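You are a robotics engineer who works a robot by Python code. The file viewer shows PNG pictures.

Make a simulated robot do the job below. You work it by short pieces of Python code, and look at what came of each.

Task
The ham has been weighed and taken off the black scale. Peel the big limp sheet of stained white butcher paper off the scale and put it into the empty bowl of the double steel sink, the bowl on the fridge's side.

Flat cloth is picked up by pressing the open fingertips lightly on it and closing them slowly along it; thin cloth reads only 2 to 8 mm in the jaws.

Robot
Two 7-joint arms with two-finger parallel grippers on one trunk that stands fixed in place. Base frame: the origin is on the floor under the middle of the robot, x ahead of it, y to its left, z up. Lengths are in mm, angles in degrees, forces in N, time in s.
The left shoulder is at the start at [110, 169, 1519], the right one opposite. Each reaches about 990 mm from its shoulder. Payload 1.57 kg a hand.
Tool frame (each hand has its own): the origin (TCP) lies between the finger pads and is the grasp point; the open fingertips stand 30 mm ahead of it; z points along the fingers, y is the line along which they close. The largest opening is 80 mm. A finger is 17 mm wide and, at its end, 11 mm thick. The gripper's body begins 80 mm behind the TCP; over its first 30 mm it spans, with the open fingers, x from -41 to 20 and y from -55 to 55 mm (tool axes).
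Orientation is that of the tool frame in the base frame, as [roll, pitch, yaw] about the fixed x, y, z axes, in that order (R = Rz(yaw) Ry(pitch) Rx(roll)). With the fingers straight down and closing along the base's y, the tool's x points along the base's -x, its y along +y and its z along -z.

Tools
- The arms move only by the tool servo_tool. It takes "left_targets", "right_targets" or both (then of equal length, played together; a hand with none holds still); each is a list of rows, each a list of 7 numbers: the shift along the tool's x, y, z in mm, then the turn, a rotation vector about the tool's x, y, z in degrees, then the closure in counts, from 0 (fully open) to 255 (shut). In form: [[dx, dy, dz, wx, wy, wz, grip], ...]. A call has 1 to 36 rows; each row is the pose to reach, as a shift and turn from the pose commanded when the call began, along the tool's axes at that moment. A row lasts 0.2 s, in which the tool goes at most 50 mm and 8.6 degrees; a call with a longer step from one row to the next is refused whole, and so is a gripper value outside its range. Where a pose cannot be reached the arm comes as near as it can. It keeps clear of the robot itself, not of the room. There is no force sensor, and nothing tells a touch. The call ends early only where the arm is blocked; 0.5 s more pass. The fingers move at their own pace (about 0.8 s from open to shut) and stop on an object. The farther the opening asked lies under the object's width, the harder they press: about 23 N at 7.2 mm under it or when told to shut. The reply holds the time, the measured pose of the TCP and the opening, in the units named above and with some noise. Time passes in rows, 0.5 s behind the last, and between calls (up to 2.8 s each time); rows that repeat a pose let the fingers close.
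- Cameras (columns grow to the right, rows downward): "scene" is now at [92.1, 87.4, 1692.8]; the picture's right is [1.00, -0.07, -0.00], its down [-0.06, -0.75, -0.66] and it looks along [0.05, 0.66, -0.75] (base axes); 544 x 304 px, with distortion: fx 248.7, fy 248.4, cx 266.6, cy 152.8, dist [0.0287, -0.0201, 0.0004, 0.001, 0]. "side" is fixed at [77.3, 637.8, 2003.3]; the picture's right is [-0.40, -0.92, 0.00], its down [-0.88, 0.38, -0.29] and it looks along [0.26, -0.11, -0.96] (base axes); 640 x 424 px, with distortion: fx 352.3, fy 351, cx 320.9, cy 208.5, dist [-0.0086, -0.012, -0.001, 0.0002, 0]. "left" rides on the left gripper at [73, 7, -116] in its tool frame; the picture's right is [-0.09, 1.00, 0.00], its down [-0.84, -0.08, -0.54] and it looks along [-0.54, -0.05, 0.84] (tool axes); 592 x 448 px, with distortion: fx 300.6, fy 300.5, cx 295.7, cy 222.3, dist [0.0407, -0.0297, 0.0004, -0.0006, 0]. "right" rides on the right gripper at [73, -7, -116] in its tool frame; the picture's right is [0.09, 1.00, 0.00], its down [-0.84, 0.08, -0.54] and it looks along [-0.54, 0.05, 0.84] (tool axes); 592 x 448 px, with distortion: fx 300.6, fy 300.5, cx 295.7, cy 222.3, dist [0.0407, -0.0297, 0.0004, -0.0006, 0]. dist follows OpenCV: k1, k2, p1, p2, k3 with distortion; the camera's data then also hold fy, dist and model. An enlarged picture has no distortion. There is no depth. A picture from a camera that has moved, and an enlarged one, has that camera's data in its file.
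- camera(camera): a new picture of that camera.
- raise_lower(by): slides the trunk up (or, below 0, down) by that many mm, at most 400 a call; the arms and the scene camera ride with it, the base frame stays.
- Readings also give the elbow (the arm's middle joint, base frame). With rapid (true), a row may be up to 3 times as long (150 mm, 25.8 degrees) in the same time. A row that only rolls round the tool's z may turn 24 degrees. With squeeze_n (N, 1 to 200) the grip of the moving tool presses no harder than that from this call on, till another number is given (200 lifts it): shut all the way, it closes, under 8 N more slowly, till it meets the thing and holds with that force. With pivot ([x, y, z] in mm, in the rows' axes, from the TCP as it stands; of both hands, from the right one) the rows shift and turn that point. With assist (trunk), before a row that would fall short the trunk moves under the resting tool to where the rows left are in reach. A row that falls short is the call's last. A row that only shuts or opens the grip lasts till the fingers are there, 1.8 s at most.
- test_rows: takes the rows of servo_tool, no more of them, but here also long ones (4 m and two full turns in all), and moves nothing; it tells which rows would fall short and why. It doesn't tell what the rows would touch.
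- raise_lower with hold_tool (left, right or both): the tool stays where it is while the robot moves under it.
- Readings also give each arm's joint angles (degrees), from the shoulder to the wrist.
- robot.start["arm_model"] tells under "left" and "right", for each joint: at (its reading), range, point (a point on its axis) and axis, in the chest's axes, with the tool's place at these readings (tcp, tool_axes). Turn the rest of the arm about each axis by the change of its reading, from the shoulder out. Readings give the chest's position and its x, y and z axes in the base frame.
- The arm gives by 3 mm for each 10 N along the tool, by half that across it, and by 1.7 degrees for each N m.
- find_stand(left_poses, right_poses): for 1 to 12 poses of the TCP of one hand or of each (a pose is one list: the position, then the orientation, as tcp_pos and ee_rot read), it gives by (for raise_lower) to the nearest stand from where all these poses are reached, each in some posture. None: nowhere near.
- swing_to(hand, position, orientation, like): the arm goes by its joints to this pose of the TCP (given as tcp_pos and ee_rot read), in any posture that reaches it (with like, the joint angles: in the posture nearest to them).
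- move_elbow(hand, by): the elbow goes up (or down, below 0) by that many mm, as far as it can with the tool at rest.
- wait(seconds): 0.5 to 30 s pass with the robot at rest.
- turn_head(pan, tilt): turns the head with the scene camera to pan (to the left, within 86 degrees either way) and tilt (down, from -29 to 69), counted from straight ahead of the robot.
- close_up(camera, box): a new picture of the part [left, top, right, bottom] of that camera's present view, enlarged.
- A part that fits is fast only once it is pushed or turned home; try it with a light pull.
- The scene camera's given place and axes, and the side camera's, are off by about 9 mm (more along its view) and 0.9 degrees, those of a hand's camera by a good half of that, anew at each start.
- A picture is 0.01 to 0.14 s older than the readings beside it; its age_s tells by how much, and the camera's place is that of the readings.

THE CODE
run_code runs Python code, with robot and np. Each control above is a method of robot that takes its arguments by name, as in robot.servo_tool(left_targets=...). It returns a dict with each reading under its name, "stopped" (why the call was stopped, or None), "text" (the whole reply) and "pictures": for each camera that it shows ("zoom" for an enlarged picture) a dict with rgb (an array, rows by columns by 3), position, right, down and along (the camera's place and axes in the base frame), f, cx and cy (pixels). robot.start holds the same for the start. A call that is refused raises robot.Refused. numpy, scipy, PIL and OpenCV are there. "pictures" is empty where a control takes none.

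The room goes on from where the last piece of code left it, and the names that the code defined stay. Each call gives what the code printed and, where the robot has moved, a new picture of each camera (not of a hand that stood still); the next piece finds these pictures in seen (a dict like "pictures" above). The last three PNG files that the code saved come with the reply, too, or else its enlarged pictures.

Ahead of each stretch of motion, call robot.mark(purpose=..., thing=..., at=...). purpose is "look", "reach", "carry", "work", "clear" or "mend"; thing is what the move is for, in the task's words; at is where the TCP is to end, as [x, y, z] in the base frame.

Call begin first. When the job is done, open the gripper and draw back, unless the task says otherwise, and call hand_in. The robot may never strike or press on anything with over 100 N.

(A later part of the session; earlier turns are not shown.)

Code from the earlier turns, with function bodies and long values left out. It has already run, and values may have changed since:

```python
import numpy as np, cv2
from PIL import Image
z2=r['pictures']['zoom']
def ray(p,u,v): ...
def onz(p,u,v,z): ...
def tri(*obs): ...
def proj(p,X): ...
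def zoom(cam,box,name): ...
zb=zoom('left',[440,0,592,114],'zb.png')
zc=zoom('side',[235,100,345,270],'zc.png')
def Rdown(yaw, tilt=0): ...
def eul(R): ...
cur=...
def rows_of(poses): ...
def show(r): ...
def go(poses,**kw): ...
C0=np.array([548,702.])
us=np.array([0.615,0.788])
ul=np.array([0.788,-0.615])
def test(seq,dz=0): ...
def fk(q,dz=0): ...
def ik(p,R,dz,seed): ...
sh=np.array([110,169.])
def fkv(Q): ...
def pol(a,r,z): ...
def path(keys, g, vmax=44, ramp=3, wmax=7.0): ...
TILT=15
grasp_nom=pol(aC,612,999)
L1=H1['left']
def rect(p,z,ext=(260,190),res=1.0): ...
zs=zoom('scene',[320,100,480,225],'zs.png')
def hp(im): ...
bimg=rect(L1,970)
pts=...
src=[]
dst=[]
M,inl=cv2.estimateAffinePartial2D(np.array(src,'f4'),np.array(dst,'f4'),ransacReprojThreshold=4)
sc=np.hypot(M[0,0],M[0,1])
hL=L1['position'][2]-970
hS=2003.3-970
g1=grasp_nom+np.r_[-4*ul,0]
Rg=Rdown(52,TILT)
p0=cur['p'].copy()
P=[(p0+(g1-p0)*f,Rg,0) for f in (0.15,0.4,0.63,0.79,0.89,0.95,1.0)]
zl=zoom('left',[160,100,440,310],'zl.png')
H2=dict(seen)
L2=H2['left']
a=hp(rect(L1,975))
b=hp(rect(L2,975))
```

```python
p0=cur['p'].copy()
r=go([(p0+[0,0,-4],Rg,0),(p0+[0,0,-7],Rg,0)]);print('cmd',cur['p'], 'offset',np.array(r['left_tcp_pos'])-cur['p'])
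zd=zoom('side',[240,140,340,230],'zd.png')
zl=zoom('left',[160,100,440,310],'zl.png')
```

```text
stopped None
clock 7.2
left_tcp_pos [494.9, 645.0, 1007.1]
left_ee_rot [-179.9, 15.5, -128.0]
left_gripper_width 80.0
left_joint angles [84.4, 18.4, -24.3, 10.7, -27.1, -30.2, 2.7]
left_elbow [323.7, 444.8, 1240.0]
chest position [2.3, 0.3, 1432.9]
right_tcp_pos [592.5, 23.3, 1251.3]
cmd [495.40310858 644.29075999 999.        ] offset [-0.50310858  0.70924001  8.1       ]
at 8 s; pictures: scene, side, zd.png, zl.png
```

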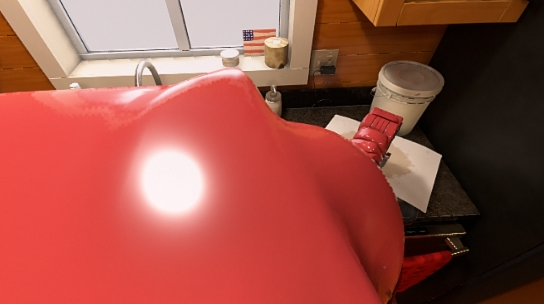

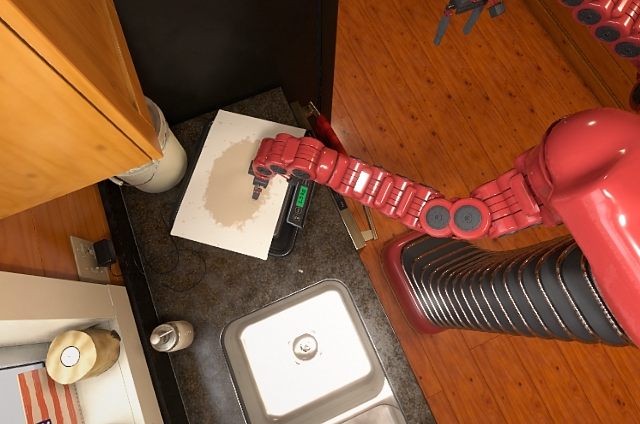

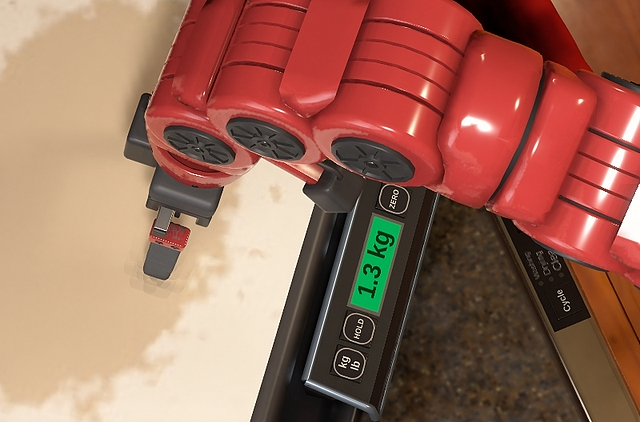

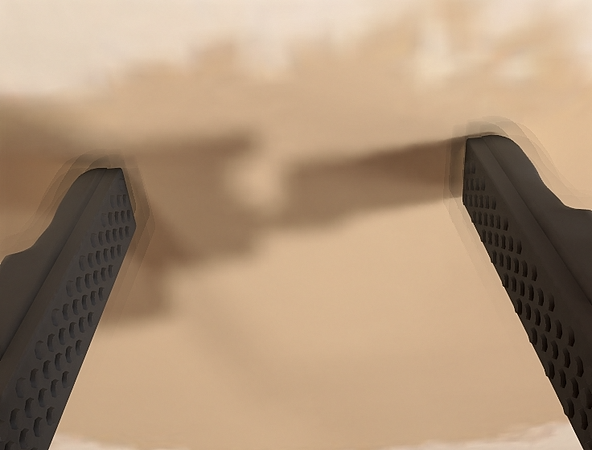

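```python
p1=cur['p']+[0,0,2]
robot.mark(purpose="reach",thing="butcher paper on the scale",at=p1.round().tolist())
P=[(p1,Rg,g) for g in np.linspace(0,255,13)[1:]]+[(p1,Rg,255)]
r=go(P)
zd=zoom('side',[150,95,350,275],'zd.png')
zl=zoom('left',[160,100,440,310],'zl.png')
```

```text
stopped None
clock 11.3
left_tcp_pos [495.5, 643.4, 1008.1]
left_ee_rot [-179.8, 15.1, -127.9]
left_gripper_width 2.1
left_joint angles [84.1, 18.5, -24.2, 10.7, -26.8, -30.4, 2.8]
left_elbow [323.9, 444.1, 1238.9]
chest position [2.5, 0.3, 1432.6]
right_tcp_pos [592.8, 23.4, 1251.5]
at 12 s; pictures: scene, left, side, zd.png, zl.png
```

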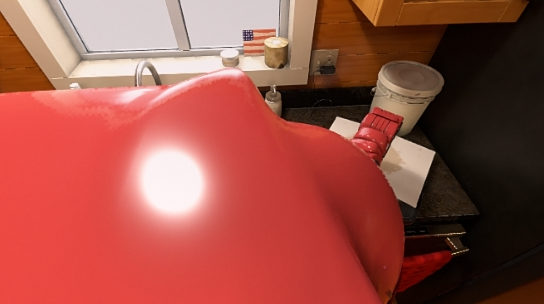

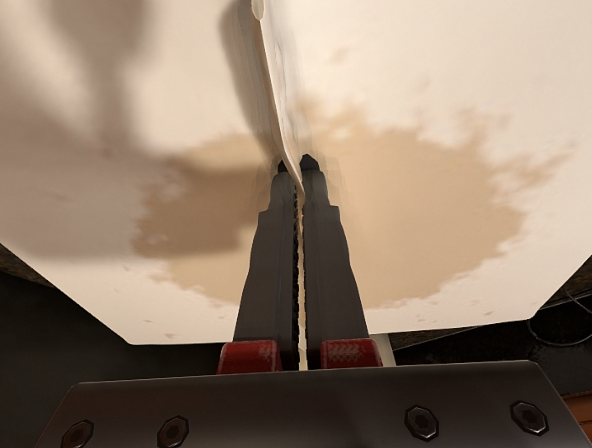

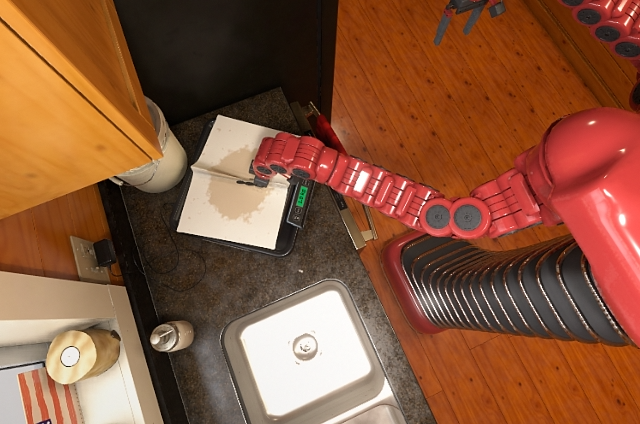

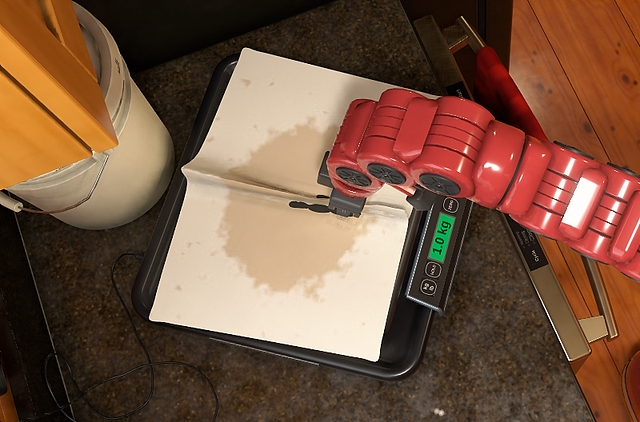

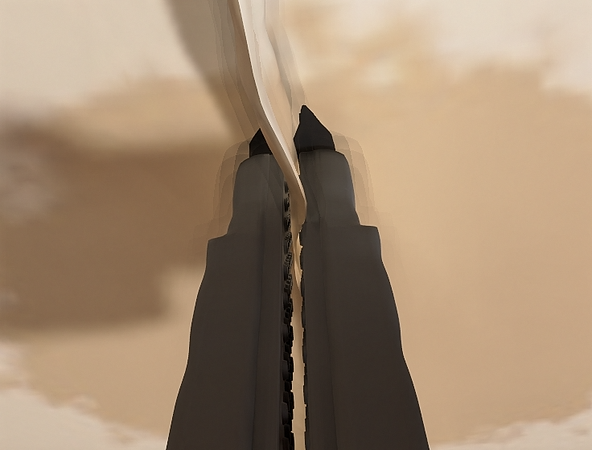

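```python
p0=cur['p'].copy();a0=np.degrees(np.arctan2(p0[1]-sh[1],p0[0]-sh[0]))
top=pol(57,626,1295)
keys=[[*p0,52,15],[*pol(a0,612,1060),52,15.5],[*pol(a0+0.5,616,1150),52.5,17.5],[*pol(53.5,621,1235),54,20.5],[*top,57,23]]
P=path(keys,255,vmax=30,ramp=4);print(len(P))
t=robot.test_rows(left_targets=rows_of(P))['text'];print(t)
if 'every row' in t:
    robot.mark(purpose="carry",thing="butcher paper",at=top.round().tolist())
    r=go(P)
    zd=zoom('side',[120,80,400,300],'zd.png')
    zs=zoom('scene',[280,20,500,230],'zs.png')
```

```text
15
every row is in reach
stopped None
clock 18.2
left_tcp_pos [450.8, 695.6, 1296.7]
left_ee_rot [-179.7, 23.1, -123.1]
left_gripper_width 2.1
left_joint angles [102.2, 32.1, -29.9, 10.4, -0.2, -37.4, 15.1]
left_elbow [258.6, 496.0, 1438.9]
chest position [4.5, 2.3, 1427.9]
right_tcp_pos [592.5, 25.1, 1251.7]
at 19 s; pictures: scene, left, side, zd.png, zs.png
```

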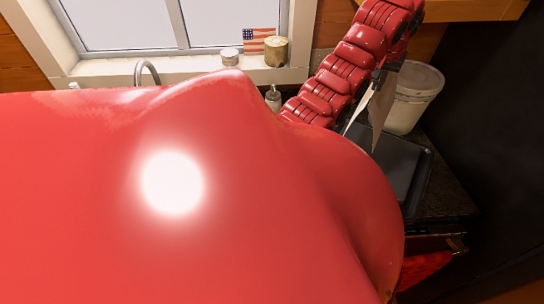

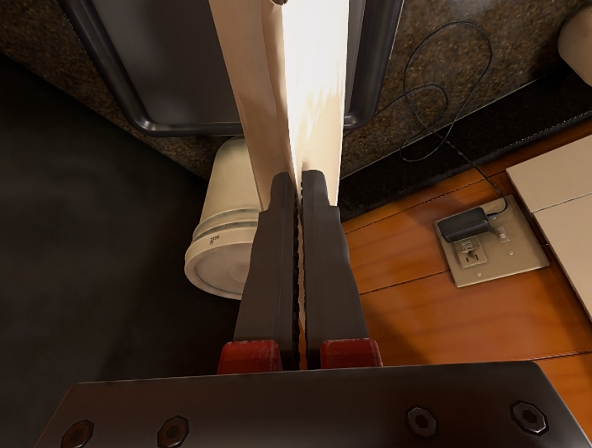

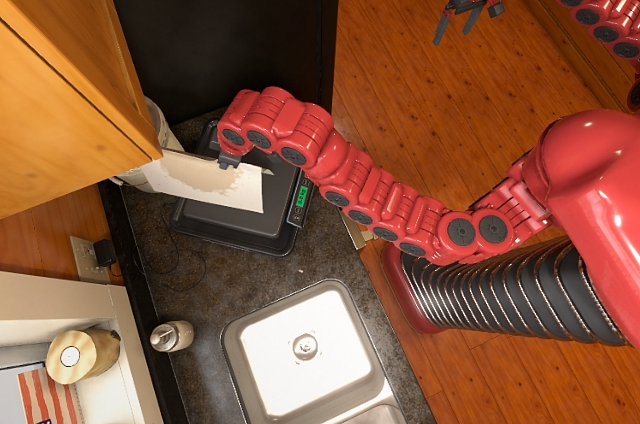

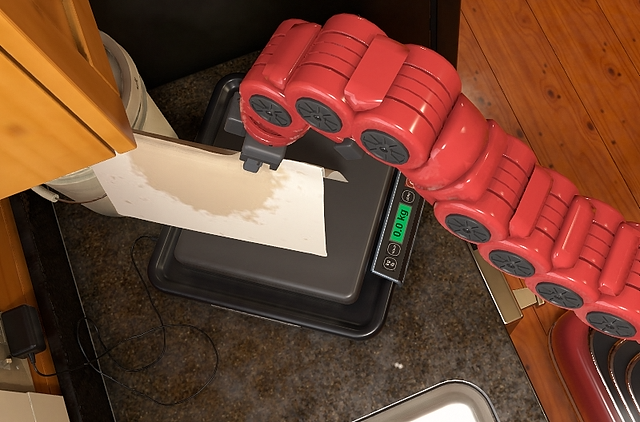

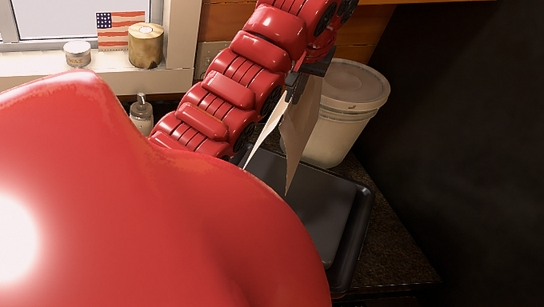

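```python
H3=dict(seen);L3=H3['left'];tcp=np.array(r['left_tcp_pos'])
e=np.array([np.cos(np.radians(57)),np.sin(np.radians(57)),0]);n=np.array([-e[1],e[0],0])
def loc(X): d=np.array(X)-tcp;return np.round([d@e,d@n,d[2]])
zs2=zoom('scene',[325,55,425,165],'zs2.png')
for nm,ob in dict(nearbotR=((zs,287,196),(zd,348,182)),nearbotL=((zs,241,172),(zd,327,255)),neartop=((zs,284,97),(zd,324,169)),neartop2=((L3,280,2),(zd,324,169))).items():
    X,er=tri(*ob);print(nm,X,er,loc(X))
for z in (1040,1070,1100,1130): print('farbotL',z,loc(onz(zd,120,215,z)))
for z in (1260,1290,1320): print('fartop',z,loc(onz(zd,133,133,z)),'neartop',loc(onz(zd,324,169,z)))
print('tcp in side',proj(zd,tcp))
```

```text
nearbotR [ 482.   607.3 1061.1] [0.1, 0.1] [ -57.  -74. -236.]
nearbotL [ 386.9  676.2 1075.7] [4.0, 4.0] [ -51.   43. -221.]
neartop [ 403.5  633.7 1308.4] [2.1, 2.1] [-78.   6.  12.]
neartop2 [ 405.8  631.4 1289.9] [4.6, 4.6] [-78.   3.  -7.]
farbotL 1040 [ 279.   27. -257.]
farbotL 1070 [ 262.   35. -227.]
farbotL 1100 [ 246.   43. -197.]
farbotL 1130 [ 229.   51. -167.]
fartop 1260 [173. -19. -37.] neartop [-66. -11. -37.]
fartop 1290 [156.  -7.  -7.] neartop [-74.   1.  -7.]
fartop 1320 [139.   5.  23.] neartop [-81.  13.  23.]
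tcp in side [260.16638458 156.29206605]
at 22 s; pictures: zs2.png
```

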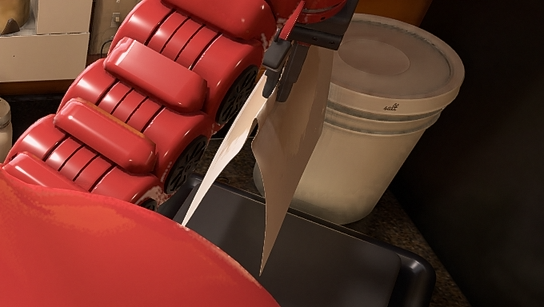

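```python
print('soap base',onz(H3['side'],178,334,940).round())
p0=cur['p'].copy()
for (ya,za_,ta,xa) in ((690,1195,15,-20),(680,1190,14,-20),(675,1185,13,-20),(675,1185,13,0)):
    above=np.array([xa,ya,za_])
    keys=[[*p0,57,23],[*pol(68,600,1272),65,20.5],[*pol(80,572,1245),74,17.5],[*pol(93,546,1215),83,15.5],[*above,90,ta]]
    P=path(keys,255,vmax=40,ramp=4)
    D=[(np.array([xa,670,z]),Rdown(90,t),255) for z,t in ((1150,14),(1100,14),(1050,14),(1000,13),(950,12),(900,10),(870,8),(850,8))]
    print(ya,za_,ta,len(P),test(P+D))
```

```text
soap base [ 188. 1035.  940.]
690 1195 15 17 left hand would fall short: row 7, 8, 9, 10, 11, 12, 13, 14, 15, 16, 17, 18, 19, 20, 21, 22, 23, 24, 25 (row 7: joint 3, 6 at its end (1 is at the shoulder); short by 13.0 mm and 1.0 degrees; another posture of the arm reaches the last pose; with assist the ro
680 1190 14 17 left hand would fall short: row 7, 8, 9, 10, 11, 12, 13, 14, 15, 16, 17, 18, 19, 20, 21, 22, 23, 24, 25 (row 7: joint 3, 6 at its end (1 is at the shoulder); short by 27.0 mm and 2.0 degrees; another posture of the arm reaches the last pose; with assist the ro
675 1185 13 17 left hand would fall short: row 7, 8, 9, 10, 11, 12, 13, 14, 15, 16, 17, 18, 19, 20, 21, 22, 23, 24, 25 (row 7: joint 3, 6 at its end (1 is at the shoulder); short by 27.0 mm and 2.0 degrees; another posture of the arm reaches the last pose; with assist the ro
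675 1185 13 17 left hand would fall short: row 7, 8, 9, 10, 11, 12, 13, 14, 15, 16, 17, 18, 19, 20, 21, 22, 23, 24, 25 (row 7: joint 3, 6 at its end (1 is at the shoulder); short by 20.0 mm and 1.0 degrees; another posture of the arm reaches the last pose; with assist the ro
at 25 s; pictures: scene, side
```

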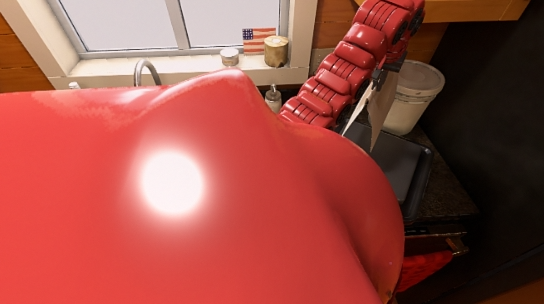

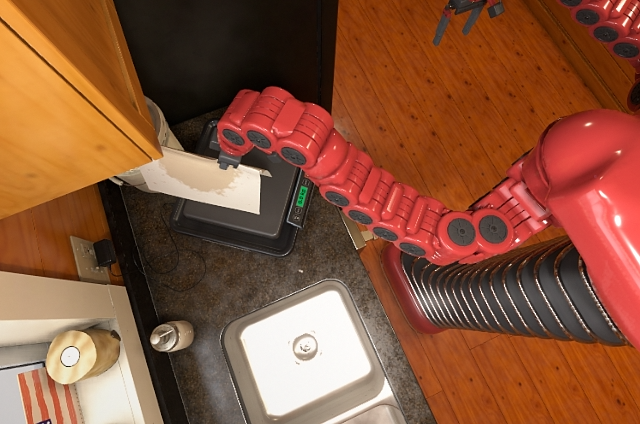

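```python
zd2=zoom('side',[120,80,400,300],'zd.png')
import itertools,re
ok=[]
for ya,za_,ta,yawa in itertools.product((705,690),(1205,),(10,7,4),(90,)):
    xa=-20;above=np.array([xa,ya,za_])
    keys=[[*p0,57,23],[*pol(68,606,1275),65,23-(23-ta)*.42],[*pol(80,584,1252),74,23-(23-ta)*.72],[*pol(93,563,1226),83,23-(23-ta)*.92],[*above,yawa,ta]]
    P=path(keys,255,vmax=40,ramp=4)
    D=[(np.array([xa,y,z]),Rdown(yawa,t),255) for y,z,t in ((ya-3,1150,ta),(ya-8,1100,ta+1),(685,1050,11),(678,1000,12),(672,950,12),(670,900,11),(670,870,10),(670,850,10))]
    t=robot.test_rows(left_targets=rows_of(P+D))['text']
    print(ya,za_,ta,len(P),t[:330])
```

```text
705 1205 10 17 left hand would fall short: row 11, 12, 13, 14, 15, 16, 17, 18, 19, 20, 21, 22, 23 (row 11: joint 1, 3, 6 at its end (1 is at the shoulder); short by 6.0 mm and 0.0 degrees; another posture of the arm reaches the last pose; with assist the robot looks for a place from which the rows are in reach)
705 1205 7 17 left hand would fall short: row 12, 13, 14, 15, 16, 17, 18, 19, 20, 21, 22, 23, 24 (row 12: joint 1, 6 at its end (1 is at the shoulder); short by 19.0 mm and 1.0 degrees; another posture of the arm reaches the last pose; with assist the robot looks for a place from which the rows are in reach)
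705 1205 4 17 left hand would fall short: row 13, 14, 15, 16, 17, 18, 19, 20, 21, 22, 23, 24 (row 13: joint 1, 6 at its end (1 is at the shoulder); short by 29.0 mm and 2.0 degrees; another posture of the arm reaches the last pose; with assist the robot looks for a place from which the rows are in reach)
690 1205 10 17 left hand would fall short: row 11, 12, 13, 14, 15, 16, 17, 18, 19, 20, 21, 22, 23, 24 (row 11: joint 1, 3, 6 at its end (1 is at the shoulder); short by 8.0 mm and 0.0 degrees; another posture of the arm reaches the last pose; with assist the robot looks for a place from which the rows are in reach)
690 1205 7 17 left hand would fall short: row 12, 13, 14, 15, 16, 17, 18, 19, 20, 21, 22, 23, 24 (row 12: joint 1, 6 at its end (1 is at the shoulder); short by 20.0 mm and 1.0 degrees; another posture of the arm reaches the last pose; with assist the robot looks for a place from which the rows are in reach)
690 1205 4 17 left hand would fall short: row 13, 14, 15, 16, 17, 18, 19, 20, 21, 22, 23, 24, 25 (row 13: joint 1, 6 at its end (1 is at the shoulder); short by 35.0 mm and 2.0 degrees; another posture of the arm reaches the last pose; with assist the robot looks for a place from which the rows are in reach)
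at 29 s; pictures: scene, side, zd.png
```

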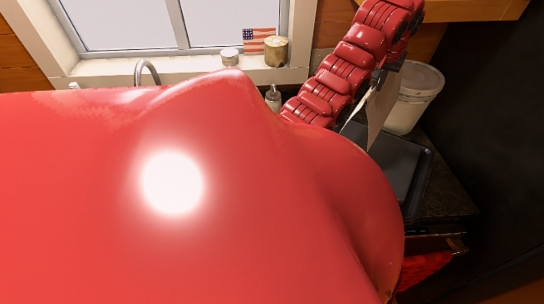

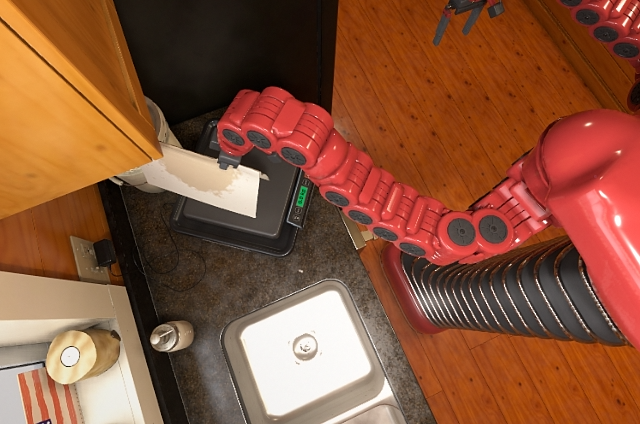

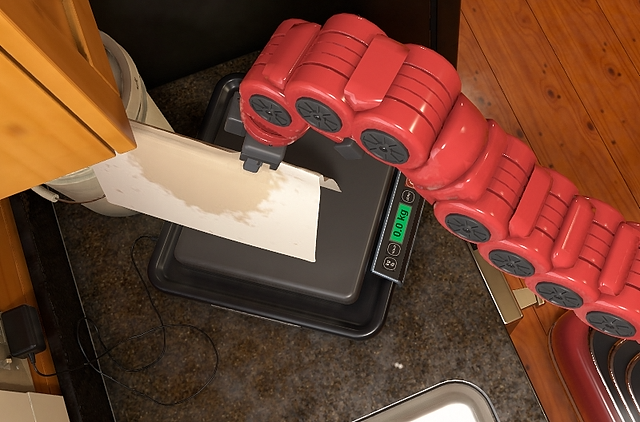

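```python
def mk(xa,ya,za_,ta,yawa,dz=0):
    above=np.array([xa,ya,za_-dz]);aa=np.degrees(np.arctan2(ya-sh[1],xa-sh[0]));ra=np.hypot(xa-sh[0],ya-sh[1])
    keys=[[*p0,57,23]]
    for f,fr,fz,ft in ((.25,.22,.3,.42),(.5,.47,.6,.72),(.75,.75,.85,.92)):
        keys.append([*pol(57+(aa-57)*f,626+(ra-626)*fr,p0[2]+(above[2]-p0[2])*fz),57+(yawa-57)*f,23-(23-ta)*ft])
    keys.append([*above,yawa,ta])
    P=path(keys,255,vmax=40,ramp=4)
    D=[(np.array([xa+(-30-xa)*fx,ya+(670-ya)*fy,z-dz]),Rdown(yawa,t),255) for fx,fy,z,t in ((0,0,za_-30,ta),(.05,.1,1110,ta),(.15,.3,1050,ta),(.3,.6,1000,11),(.5,.9,950,11),(.8,1,900,10),(1,1,870,10))]
    return P,D
for dz in (0,55):
  for xa,ya,za_,ta,yawa in ((20,700,1185,10,90),(40,700,1185,10,90),(40,700,1190,7,90),(60,705,1185,10,100),(20,690,1185,12,90),(-20,690,1190,12,90)):
    P,D=mk(xa,ya,za_,ta,yawa,dz)
    t=robot.test_rows(left_targets=rows_of(P+D))['text']
    print(dz,xa,ya,za_,ta,yawa,len(P),t[26:200])
zd3=zoom('side',[120,80,400,300],'zd.png')
```

```text
0 20 700 1185 10 90 16 : row 10, 11, 12, 13, 14, 15, 16, 17, 18, 19, 20, 21, 22, 23 (row 10: joint 3, 6 at its end (1 is at the shoulder); short by 6.0 mm and 0.0 degrees; another posture of the ar
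0 40 700 1185 10 90 15 : row 10, 11, 12, 13, 14, 15, 16, 17, 18, 19, 20, 21, 22 (row 10: joint 3, 6 at its end (1 is at the shoulder); short by 39.0 mm and 3.0 degrees; another posture of the arm r
0 40 700 1190 7 90 15 : row 11, 12, 13, 14, 15, 16, 17, 18, 19, 20, 21, 22 (row 11: joint 1, 3, 6 at its end (1 is at the shoulder); short by 22.0 mm and 2.0 degrees; another posture of the arm re
0 60 705 1185 10 100 15 : row 10, 11, 12, 13, 14, 15, 16, 17, 18, 19, 20, 21, 22 (row 10: joint 3, 6 at its end (1 is at the shoulder); short by 38.0 mm and 4.0 degrees; another posture of the arm r
0 20 690 1185 12 90 16 : row 9, 10, 11, 12, 13, 14, 15, 16, 17, 18, 19, 20, 21, 22, 23 (row 9: joint 3, 6 at its end (1 is at the shoulder); short by 26.0 mm and 2.0 degrees; another posture of the
0 -20 690 1190 12 90 17 : row 10, 11, 12, 13, 14, 15, 16, 17, 18, 19, 20, 21, 22, 23, 24 (row 10: joint 3, 6 at its end (1 is at the shoulder); short by 12.0 mm and 1.0 degrees; another posture of t
55 20 700 1185 10 90 16 : row 10, 11, 12, 13, 14, 15, 16, 17, 18, 19, 20, 21 (row 10: joint 3, 6 at its end (1 is at the shoulder); short by 16.0 mm and 1.0 degrees; another posture of the arm reach
55 40 700 1185 10 90 16 : row 10, 11, 12, 13, 14, 15, 16, 17, 18, 19, 20, 21 (row 10: joint 3, 6 at its end (1 is at the shoulder); short by 20.0 mm and 1.0 degrees; another posture of the arm reach
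55 40 700 1190 7 90 16 : row 11, 12, 13, 14, 15, 16, 17, 18, 19, 20, 21, 22 (row 11: joint 3, 6 at its end (1 is at the shoulder); short by 20.0 mm and 2.0 degrees; another posture of the arm reach
55 60 705 1185 10 100 15 : row 10, 11, 12, 13, 14, 15, 16, 17, 18, 19 (row 10: joint 3, 6 at its end (1 is at the shoulder); short by 41.0 mm and 4.0 degrees; another posture of the arm reaches the l
55 20 690 1185 12 90 16 : row 9, 10, 11, 12, 13, 14, 15, 16, 17, 18, 19, 20, 21, 22 (row 9: joint 3, 6 at its end (1 is at the shoulder); short by 37.0 mm and 3.0 degrees; another posture of the arm
55 -20 690 1190 12 90 17 : row 10, 11, 12, 13, 14, 15, 16, 17, 18, 19, 20, 21, 22 (row 10: joint 3, 6 at its end (1 is at the shoulder); short by 19.0 mm and 1.0 degrees; another posture of the arm r
at 33 s; pictures: scene, side, zd.png
```

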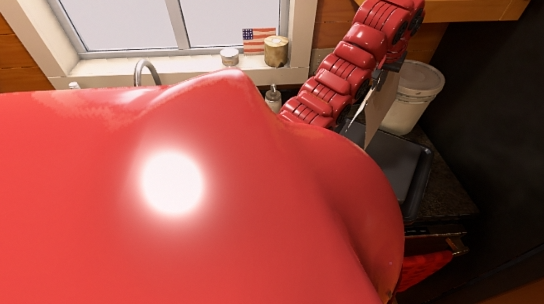

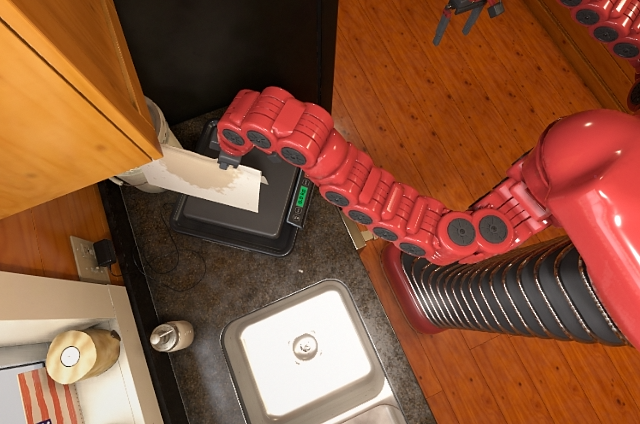

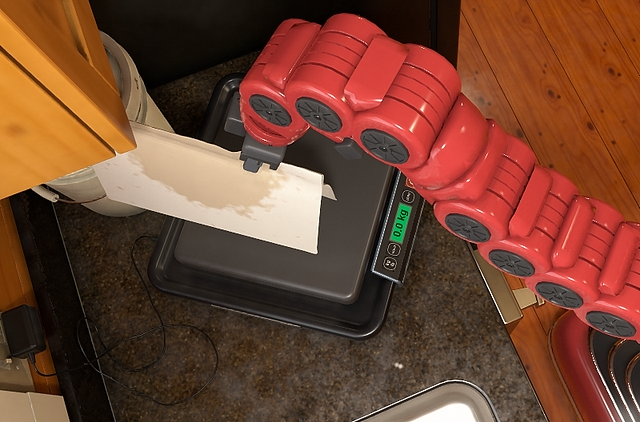

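```python
def short(t):
    m=re.search(r'fall short: row (\d+)',t);return (int(m.group(1)) if m else None),(re.search(r'\(row \d+: ([^;(]*)',t).group(1) if m else '')
for xa in (20,-20):
  for ta in (8,15,22):
    for z in (1200,1165,1130,1100):
        seq=[(pol(70,622,1285),Rdown(67,23),255),(pol(85,615,1260),Rdown(79,22),255),(np.array([xa+10,770,1230]),Rdown(88,20),255),(np.array([xa,770,z]),Rdown(90,ta),255)]
        ys=list(range(760,649,-10))
        seq+=[(np.array([xa,y,z]),Rdown(90,ta),255) for y in ys]
        k,w=short(robot.test_rows(left_targets=rows_of(seq))['text'])
        print(xa,ta,z,'all' if k is None else (ys[k-5] if k>=5 else f'row{k}'),w)
```

```text
20 8 1200 740 joint 1, 6 at its end 
20 8 1165 730 joint 1, 6 at its end 
20 8 1130 720 joint 1, 6 at its end 
20 8 1100 700 joint 1, 3, 6 at its end 
20 15 1200 750 joint 1, 6 at its end 
20 15 1165 740 joint 1, 6 at its end 
20 15 1130 710 joint 3, 6 at its end 
20 15 1100 650 joint 3, 6 at its end 
20 22 1200 740 joint 1, 3, 6 at its end 
20 22 1165 710 joint 3, 6 at its end 
20 22 1130 all 
20 22 1100 all 
-20 8 1200 740 joint 1, 6 at its end 
-20 8 1165 730 joint 1, 6 at its end 
-20 8 1130 730 joint 1, 6 at its end 
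-20 8 1100 710 joint 1, 6 at its end 
-20 15 1200 750 joint 1, 6 at its end 
-20 15 1165 740 joint 1, 6 at its end 
-20 15 1130 700 joint 1, 3, 6 at its end 
-20 15 1100 660 joint 3, 6 at its end 
-20 22 1200 750 joint 1, 6 at its end 
-20 22 1165 710 joint 3, 6 at its end 
-20 22 1130 650 joint 3, 6 at its end 
-20 22 1100 all
at 39 s; pictures: scene, side
```

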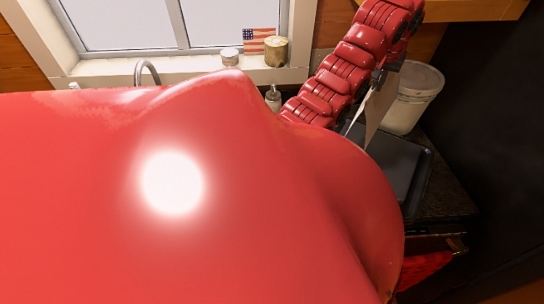

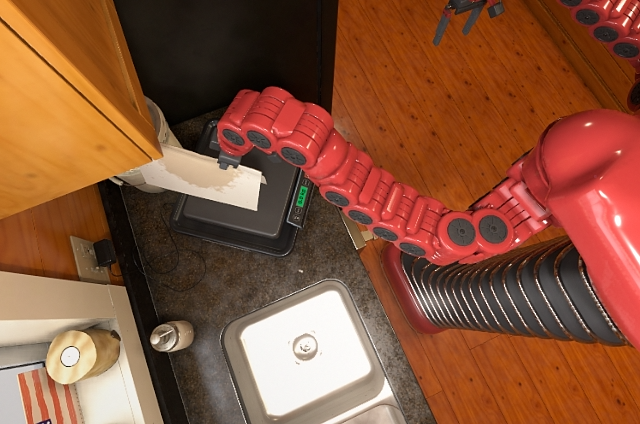

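```python
above=np.array([-15,748,1195.])
keys=[[*p0,57,23],[*pol(70,620,1293),67,23.5],[*pol(84,613,1280),78,24],[*pol(95,604,1245),86,24.5],[*above,90,25]]
P=path(keys,255,vmax=40,ramp=4)
keysD=[[*above,90,25],[-18,715,1165,90,26],[-20,680,1140,90,26],[-20,652,1105,90,25],[-20,655,1050,90,21],[-20,665,980,90,15],[-20,672,900,90,11],[-20,675,870,90,10]]
D=path(keysD,255,vmax=30,ramp=2)
print(len(P),len(D))
t=robot.test_rows(left_targets=rows_of(P+D))['text'];print(t)
if 'every row' in t:
    robot.mark(purpose="carry",thing="butcher paper",at=above.round().tolist())
    r=go(P)
    zd=zoom('side',[180,220,480,424],'zd.png')
```

```text
17 15
every row is in reach
stopped None
clock 45.6
left_tcp_pos [-16.0, 748.6, 1196.2]
left_ee_rot [179.7, 25.2, -90.1]
left_gripper_width 2.1
left_joint angles [139.3, 18.7, -34.6, 19.3, -40.2, -39.1, -21.6]
left_elbow [53.2, 493.9, 1319.3]
chest position [2.7, 1.2, 1429.1]
right_tcp_pos [593.8, 24.7, 1250.0]
at 46 s; pictures: scene, left, side, zd.png
```

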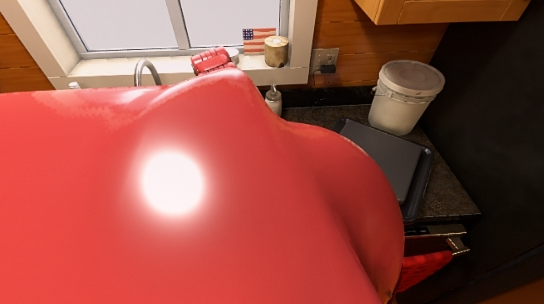

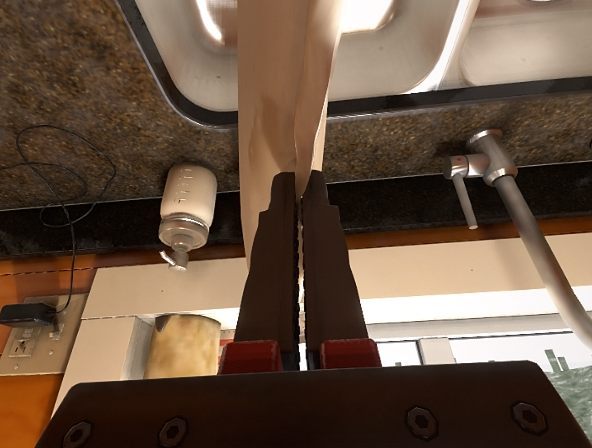

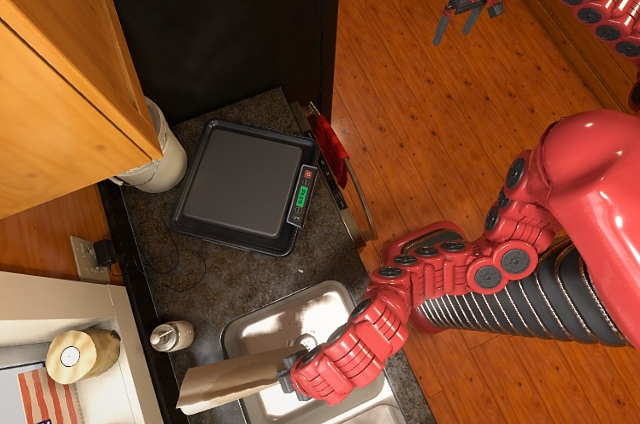

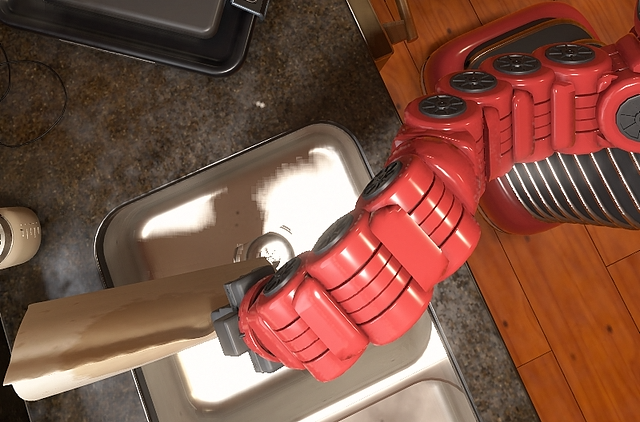

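```python
H4=dict(seen);L4=H4['left'];tcp=np.array(r['left_tcp_pos'])
for nm,(u_,v_) in dict(farin=(360,98),farin2=(420,91),farout=(360,115),farin3=(215,110),leftin=(150,50),leftout=(140,52),divider=(440,60)).items():
    print(nm,onz(L4,u_,v_,920).round(),onz(L4,u_,v_,912).round())
print('side rim', [onz(z2,u_,v_,920).round() for u_,v_ in [(160,400),(135,310),(108,225),(240,130),(420,160),(470,290),(400,392)]])
print('bottom corner',tri((L4,222,42),(z2,150,215)))
print('farbot',tri((L4,251,272),(zd,28,305)), 'tcp',tcp)
for z in (980,1010,1040): print(z,onz(zd,28,305,z).round(),onz(zd,28,402,z).round(),onz(zd,268,258,z-45).round())
for z in (1190,1220,1250): print('top',z,onz(zd,3,385,z).round())
zl=zoom('left',[100,0,500,300],'zl.png')
zd4=zoom('side',[160,270,380,424],'zd.png')
```

```text
farin [-100.  896.  920.] [-102.  902.  912.]
farin2 [-178.  895.  920.] [-182.  901.  912.]
farout [-103.  924.  920.] [-105.  930.  912.]
farin3 [ 95. 892. 920.] [ 97. 898. 912.]
leftin [141. 808. 920.] [145. 812. 912.]
leftout [153. 809. 920.] [157. 813. 912.]
divider [-191.  855.  920.] [-195.  861.  912.]
side rim [array([-89., 935., 920.]), array([ 15., 929., 920.]), array([120., 927., 920.]), array([160., 734., 920.]), array([ 34., 537., 920.]), array([-128.,  546.,  920.]), array([-195.,  671.,  920.])]
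bottom corner (array([117.2, 929.4, 672.6]), [0.0, 0.0])
farbot (array([  72.4,  974.6, 1120.5]), [16.2, 16.2]) tcp [ -16.   748.6 1196.2]
980 [  90. 1023.  980.] [ -18. 1057.  980.] [ 14. 716. 935.]
1010 [  89. 1011. 1010.] [ -16. 1044. 1010.] [ 16. 714. 965.]
1040 [  89. 1000. 1040.] [ -13. 1032. 1040.] [ 18. 712. 995.]
top 1190 [  26.  989. 1190.]
top 1220 [  28.  976. 1220.]
top 1250 [  30.  963. 1250.]
at 49 s; pictures: zl.png, zd.png
```

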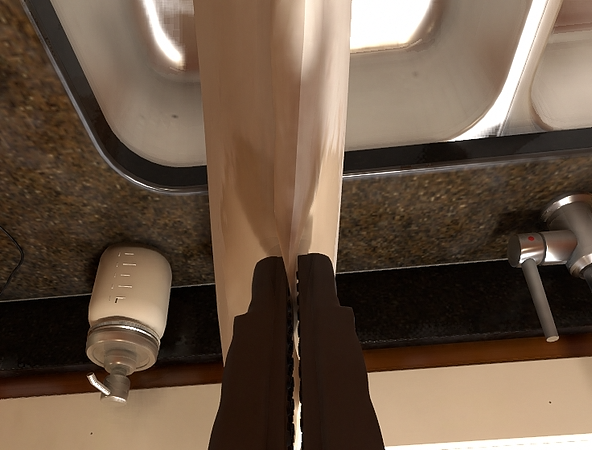

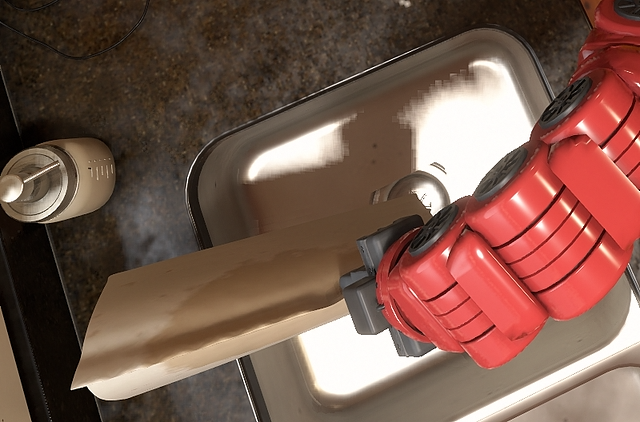

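```python
p0=cur['p'].copy()
best=None
for ymin,zk,tk in ((632,1112,25),(632,1108,27),(638,1108,26),(645,1105,26)):
    mid=np.array([-22,642,1035.])
    keysD=[[*p0,90,25],[-17,712,1165,92,26],[-19,670,1138,95,tk+.5],[-20,ymin+3,zk,97,tk],[-21,ymin,1075,97,tk-3],[*mid,97,19]]
    D=path(keysD,255,vmax=26,ramp=2)
    E=path([[*mid,97,19],[-23,660,970,96,14],[-24,674,900,95,11],[-25,678,845,95,10]],255,vmax=24,ramp=2)
    t=robot.test_rows(left_targets=rows_of(D+E))['text'];print(ymin,zk,tk,len(D),len(E),t[:260])
    k,w=short(t)
    if k is None or k>len(D)+len(E)-4: best=D;break
if best:
    robot.mark(purpose="carry",thing="butcher paper into the fridge-side sink bowl",at=mid.round().tolist())
    r=go(best)
    zd=zoom('side',[180,250,440,424],'zd.png')
```

```text
632 1112 25 11 11 every row is in reach
stopped None
clock 54.9
left_tcp_pos [-22.2, 643.0, 1035.0]
left_ee_rot [179.9, 19.3, -83.2]
left_gripper_width 1.8
left_joint angles [121.1, 8.6, -30.0, 28.0, -56.9, -37.0, -40.6]
left_elbow [127.0, 437.8, 1210.9]
chest position [2.7, 1.8, 1428.4]
right_tcp_pos [594.0, 24.5, 1250.2]
at 55 s; pictures: scene, left, side, zd.png
```

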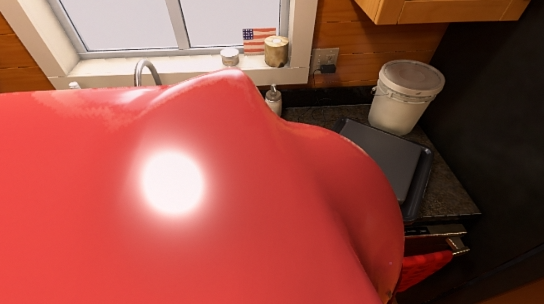

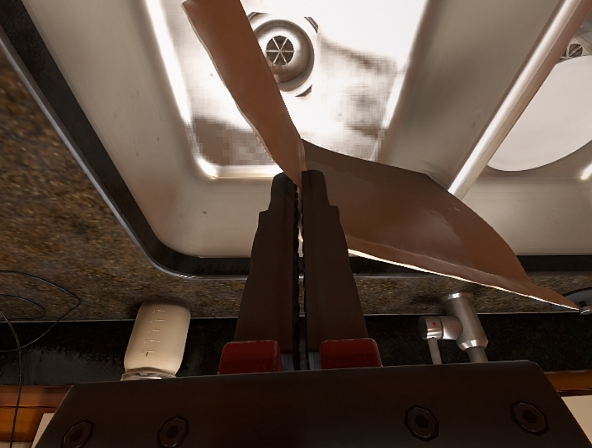

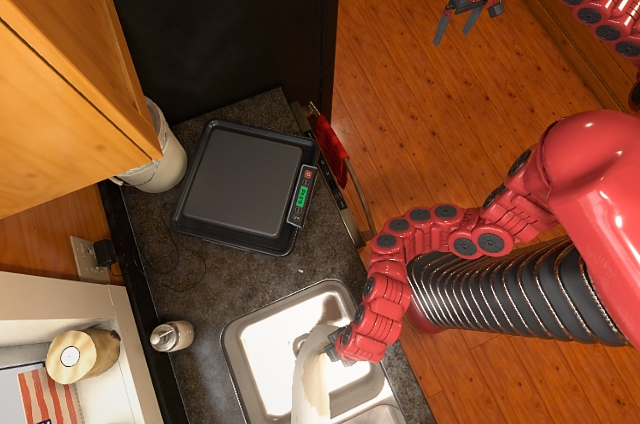

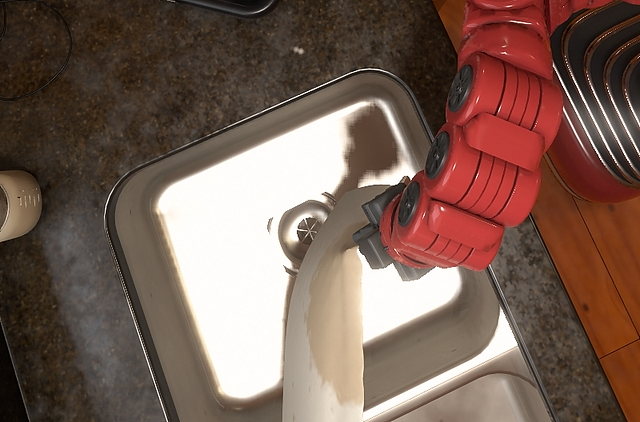

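```python
H5=dict(seen)
r1=robot.camera(camera='left');L5=r1['pictures']['left'];print(r1['clock'] if 'clock' in r1 else r1['text'])
Image.fromarray(L5['rgb']).save('l5.png')
zd5=zoom('side',[230,290,430,424],'zd.png')
zl5=zoom('left',[280,100,592,336],'zl.png')
print('drain',tri((H5['left'],279,50),(z2,298,238)))
```

```text
taken
drain (array([-10.4, 737.5, 626.5]), [3.1, 3.1])
at 59 s; pictures: l5.png, zd.png, zl.png
```

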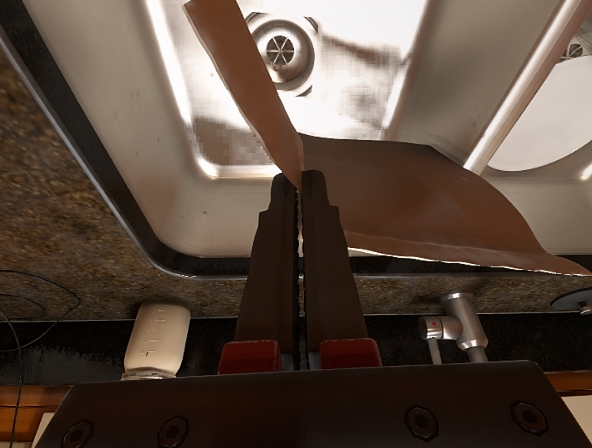

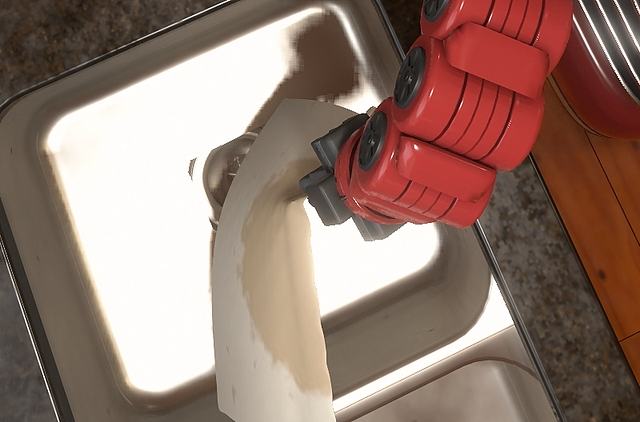

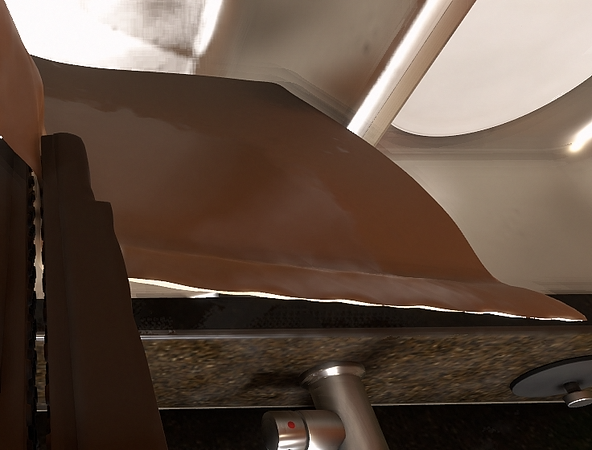

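```python
tcp=np.array(r['left_tcp_pos'])
print('farbot',tri((L5,432,146),(zd5,218,412)))
print('nearbot',tri((L5,183,5),(zd5,286,99)))
o,d=ray(L5,590,275)
for s in (240,270,300,330,360):
    X=o+d*s;print('fartop',s,X.round(),round(np.linalg.norm(X-tcp)),proj(zd5,X).round())
# fold line: points on the hand-camera fold edge against the side view's fold edge
for (u_,v_) in ((360,251),(420,259),(480,265),(540,270)):
    o,d=ray(L5,u_,v_);b=[]
    for s in np.arange(100,420,2.):
        X=o+d*s;pu,pv=proj(zd5,X)
        ue=np.interp(pv,[200,260,320,380,420,520],[305,314,321,330,334,345]);b.append((abs(pu-ue) if pv>200 else 999,X.round(),pv))
    print((u_,v_),min(b,key=lambda x:x[0]))
print('bottom corner',tri((L5,205,172),(z2,150,215)),tri((L4,222,42),(L5,205,172)))
print('rim corner',tri((L5,172,274),(z2,106,200)), 'divider',onz(L5,480,155,915).round(),onz(L5,575,10,915).round(), 'far rim',onz(L5,380,276,920).round())
```

```text
farbot (array([-214.1,  822.3,  764.2]), [26.0, 26.0])
nearbot (array([ 64.1, 644.9, 787.9]), [13.1, 13.1])
fartop 240 [-189.  683. 1044.] 172 [376. 426.]
fartop 270 [-211.  701. 1034.] 198 [366. 463.]
fartop 300 [-233.  720. 1025.] 224 [355. 498.]
fartop 330 [-254.  738. 1015.] 252 [344. 534.]
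fartop 360 [-276.  757. 1005.] 280 [334. 570.]
(360, 251) (np.float64(0.4767439203902768), array([ -60.,  679., 1029.]), np.float64(254.51300151880065))
(420, 259) (np.float64(0.4365581624314814), array([ -99.,  690., 1028.]), np.float64(307.9291199661762))
(480, 265) (np.float64(0.08837287769364366), array([-143.,  702., 1026.]), np.float64(370.1260792225631))
(540, 270) (np.float64(0.009842918528818245), array([-197.,  719., 1021.]), np.float64(447.9978277668425))
bottom corner (array([120.4, 921.4, 701.1]), [4.5, 4.5]) (array([113.5, 907.4, 715. ]), [6.2, 6.2])
rim corner (array([145.5, 925.5, 905.9]), [4.6, 4.6]) divider [-190.  703.  915.] [-192.  593.  915.] far rim [-155.  916.  920.]
at 59 s; pictures: none, as the robot has not moved
```

```python
p0=cur['p'].copy()
mid2=np.array([15,672,1000.])
D=path([[*p0,97,19],[0,652,1030,80,17.5],[11,665,1016,66,15.5],[*mid2,57,14]],255,vmax=24,ramp=2,wmax=5)
E=path([[*mid2,57,14],[10,676,920,57,11],[5,680,835,57,10]],255,vmax=24,ramp=2)
t=robot.test_rows(left_targets=rows_of(D+E))['text'];print(len(D),len(E),t[:300])
k,w=short(t)
if k is None or k>len(D)+len(E)-4:
    robot.mark(purpose="carry",thing="butcher paper into the fridge-side sink bowl",at=mid2.round().tolist())
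    r=go(D)
    zd=zoom('side',[200,265,440,424],'zd.png')
```

```text
11 9 every row is in reach
stopped None
clock 64.1
left_tcp_pos [14.7, 673.8, 1002.7]
left_ee_rot [-179.7, 14.0, -122.9]
left_gripper_width 1.8
left_joint angles [131.5, 10.7, -28.1, 21.7, -39.4, -38.3, -64.3]
left_elbow [85.3, 461.8, 1203.7]
chest position [2.4, 2.0, 1428.4]
right_tcp_pos [593.9, 24.5, 1250.3]
at 64 s; pictures: scene, left, side, zd.png
```

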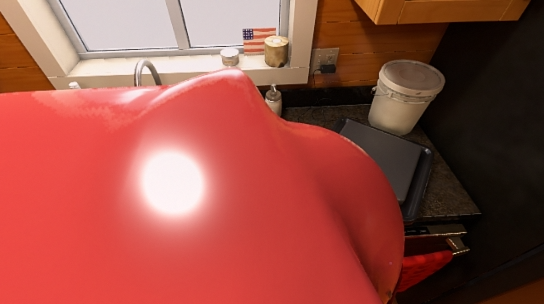

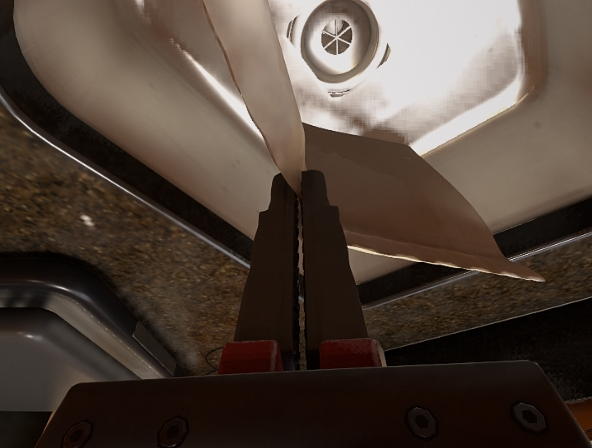

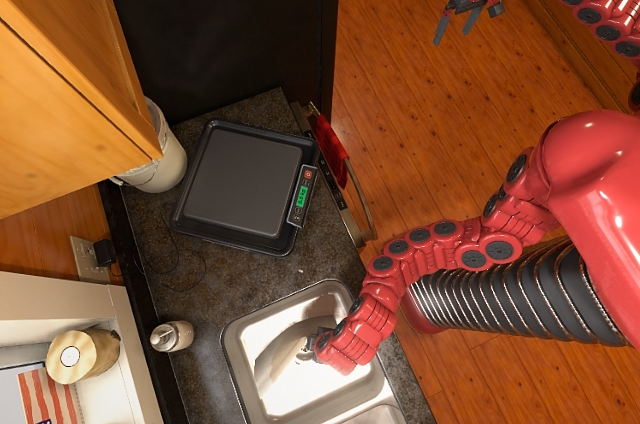

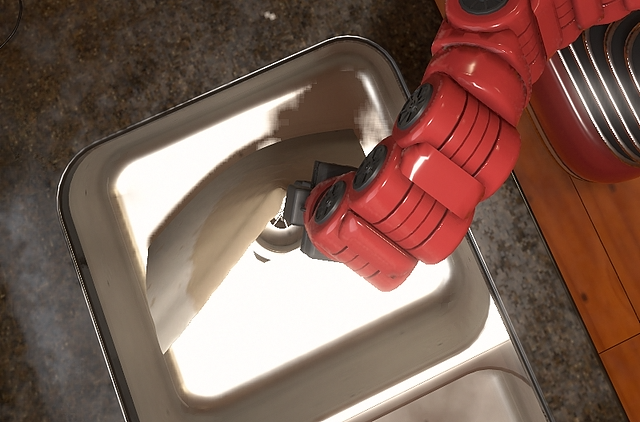

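```python
p0=cur['p'].copy()
for zl_ in (820,835,850):
    low=np.array([-45,676,float(zl_)])
    E=path([[*p0,57,14],[8,670,940,57,12.5],[-15,672,880,57,11],[*low,57,10]],255,vmax=24,ramp=2)
    t=robot.test_rows(left_targets=rows_of(E))['text'];print(zl_,len(E),t[:200])
    if 'every row' in t:
        robot.mark(purpose="carry",thing="butcher paper into the fridge-side sink bowl",at=low.round().tolist())
        r=go(E)
        zd=zoom('side',[200,265,440,424],'zd.png')
        break
```

```text
820 11 every row is in reach
stopped None
clock 70.2
left_tcp_pos [-45.4, 678.7, 821.3]
left_ee_rot [180.0, 10.1, -123.4]
left_gripper_width 1.7
left_joint angles [127.4, 14.8, -10.0, 9.0, -5.7, -25.6, -56.1]
left_elbow [-8.3, 463.7, 1129.0]
chest position [2.1, 1.7, 1425.2]
right_tcp_pos [594.7, 24.1, 1249.4]
at 70 s; pictures: scene, left, side, zd.png
```

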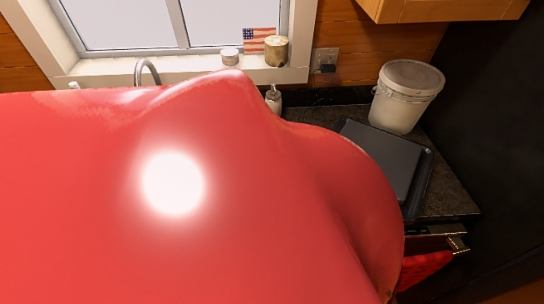

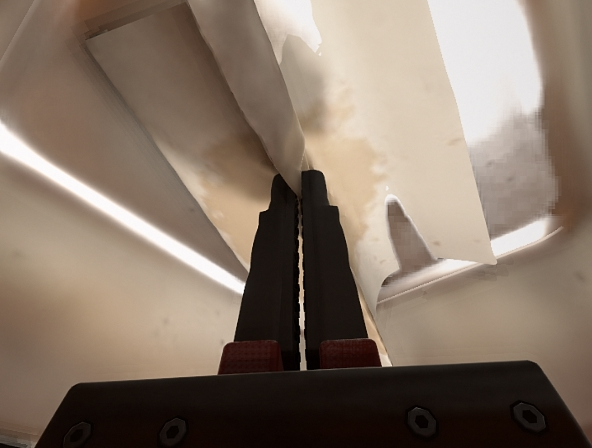

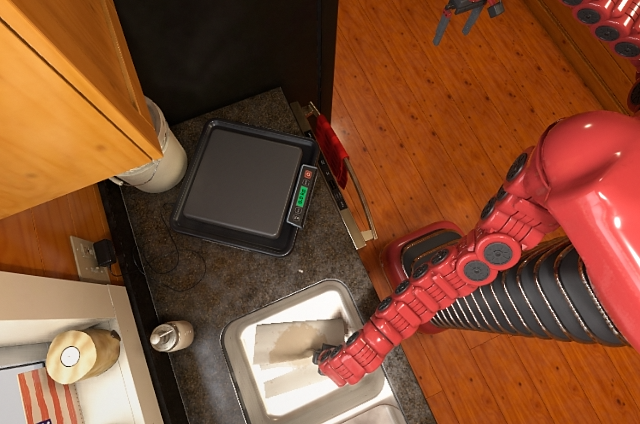

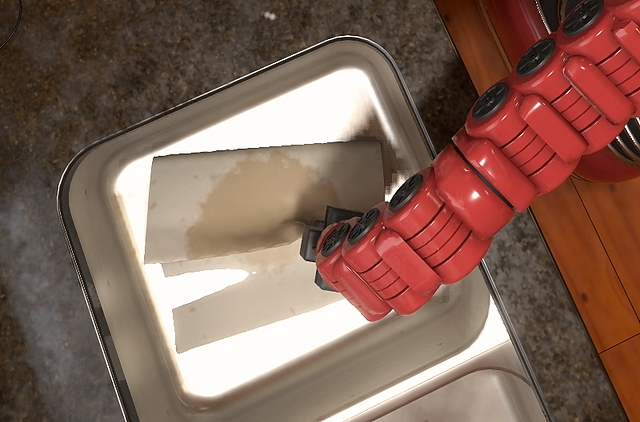

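```python
p0=cur['p'].copy();R0=cur['R'].copy()
up=np.array([-30,655,1060.])
U=[(p0,R0,0)]+path([[*p0,57,10],[-45,673,920,57,13],[*up,62,20]],0,vmax=36,ramp=3)
t=robot.test_rows(left_targets=rows_of(U))['text'];print(len(U),t[:250])
if 'every row' in t:
    robot.mark(purpose="clear",thing="butcher paper in the sink bowl",at=up.round().tolist())
    r=go(U)
    zd=zoom('side',[200,265,440,424],'zd.png')
```

```text
11 every row is in reach
stopped None
clock 77.3
left_tcp_pos [-28.4, 656.6, 1061.0]
left_ee_rot [-179.9, 20.2, -118.2]
left_gripper_width 80.0
left_joint angles [139.5, 10.5, -35.3, 24.0, -51.1, -39.7, -72.3]
left_elbow [66.9, 455.9, 1243.7]
chest position [3.0, 1.9, 1428.4]
right_tcp_pos [594.2, 24.6, 1249.5]
at 77 s; pictures: scene, left, side, zd.png
```

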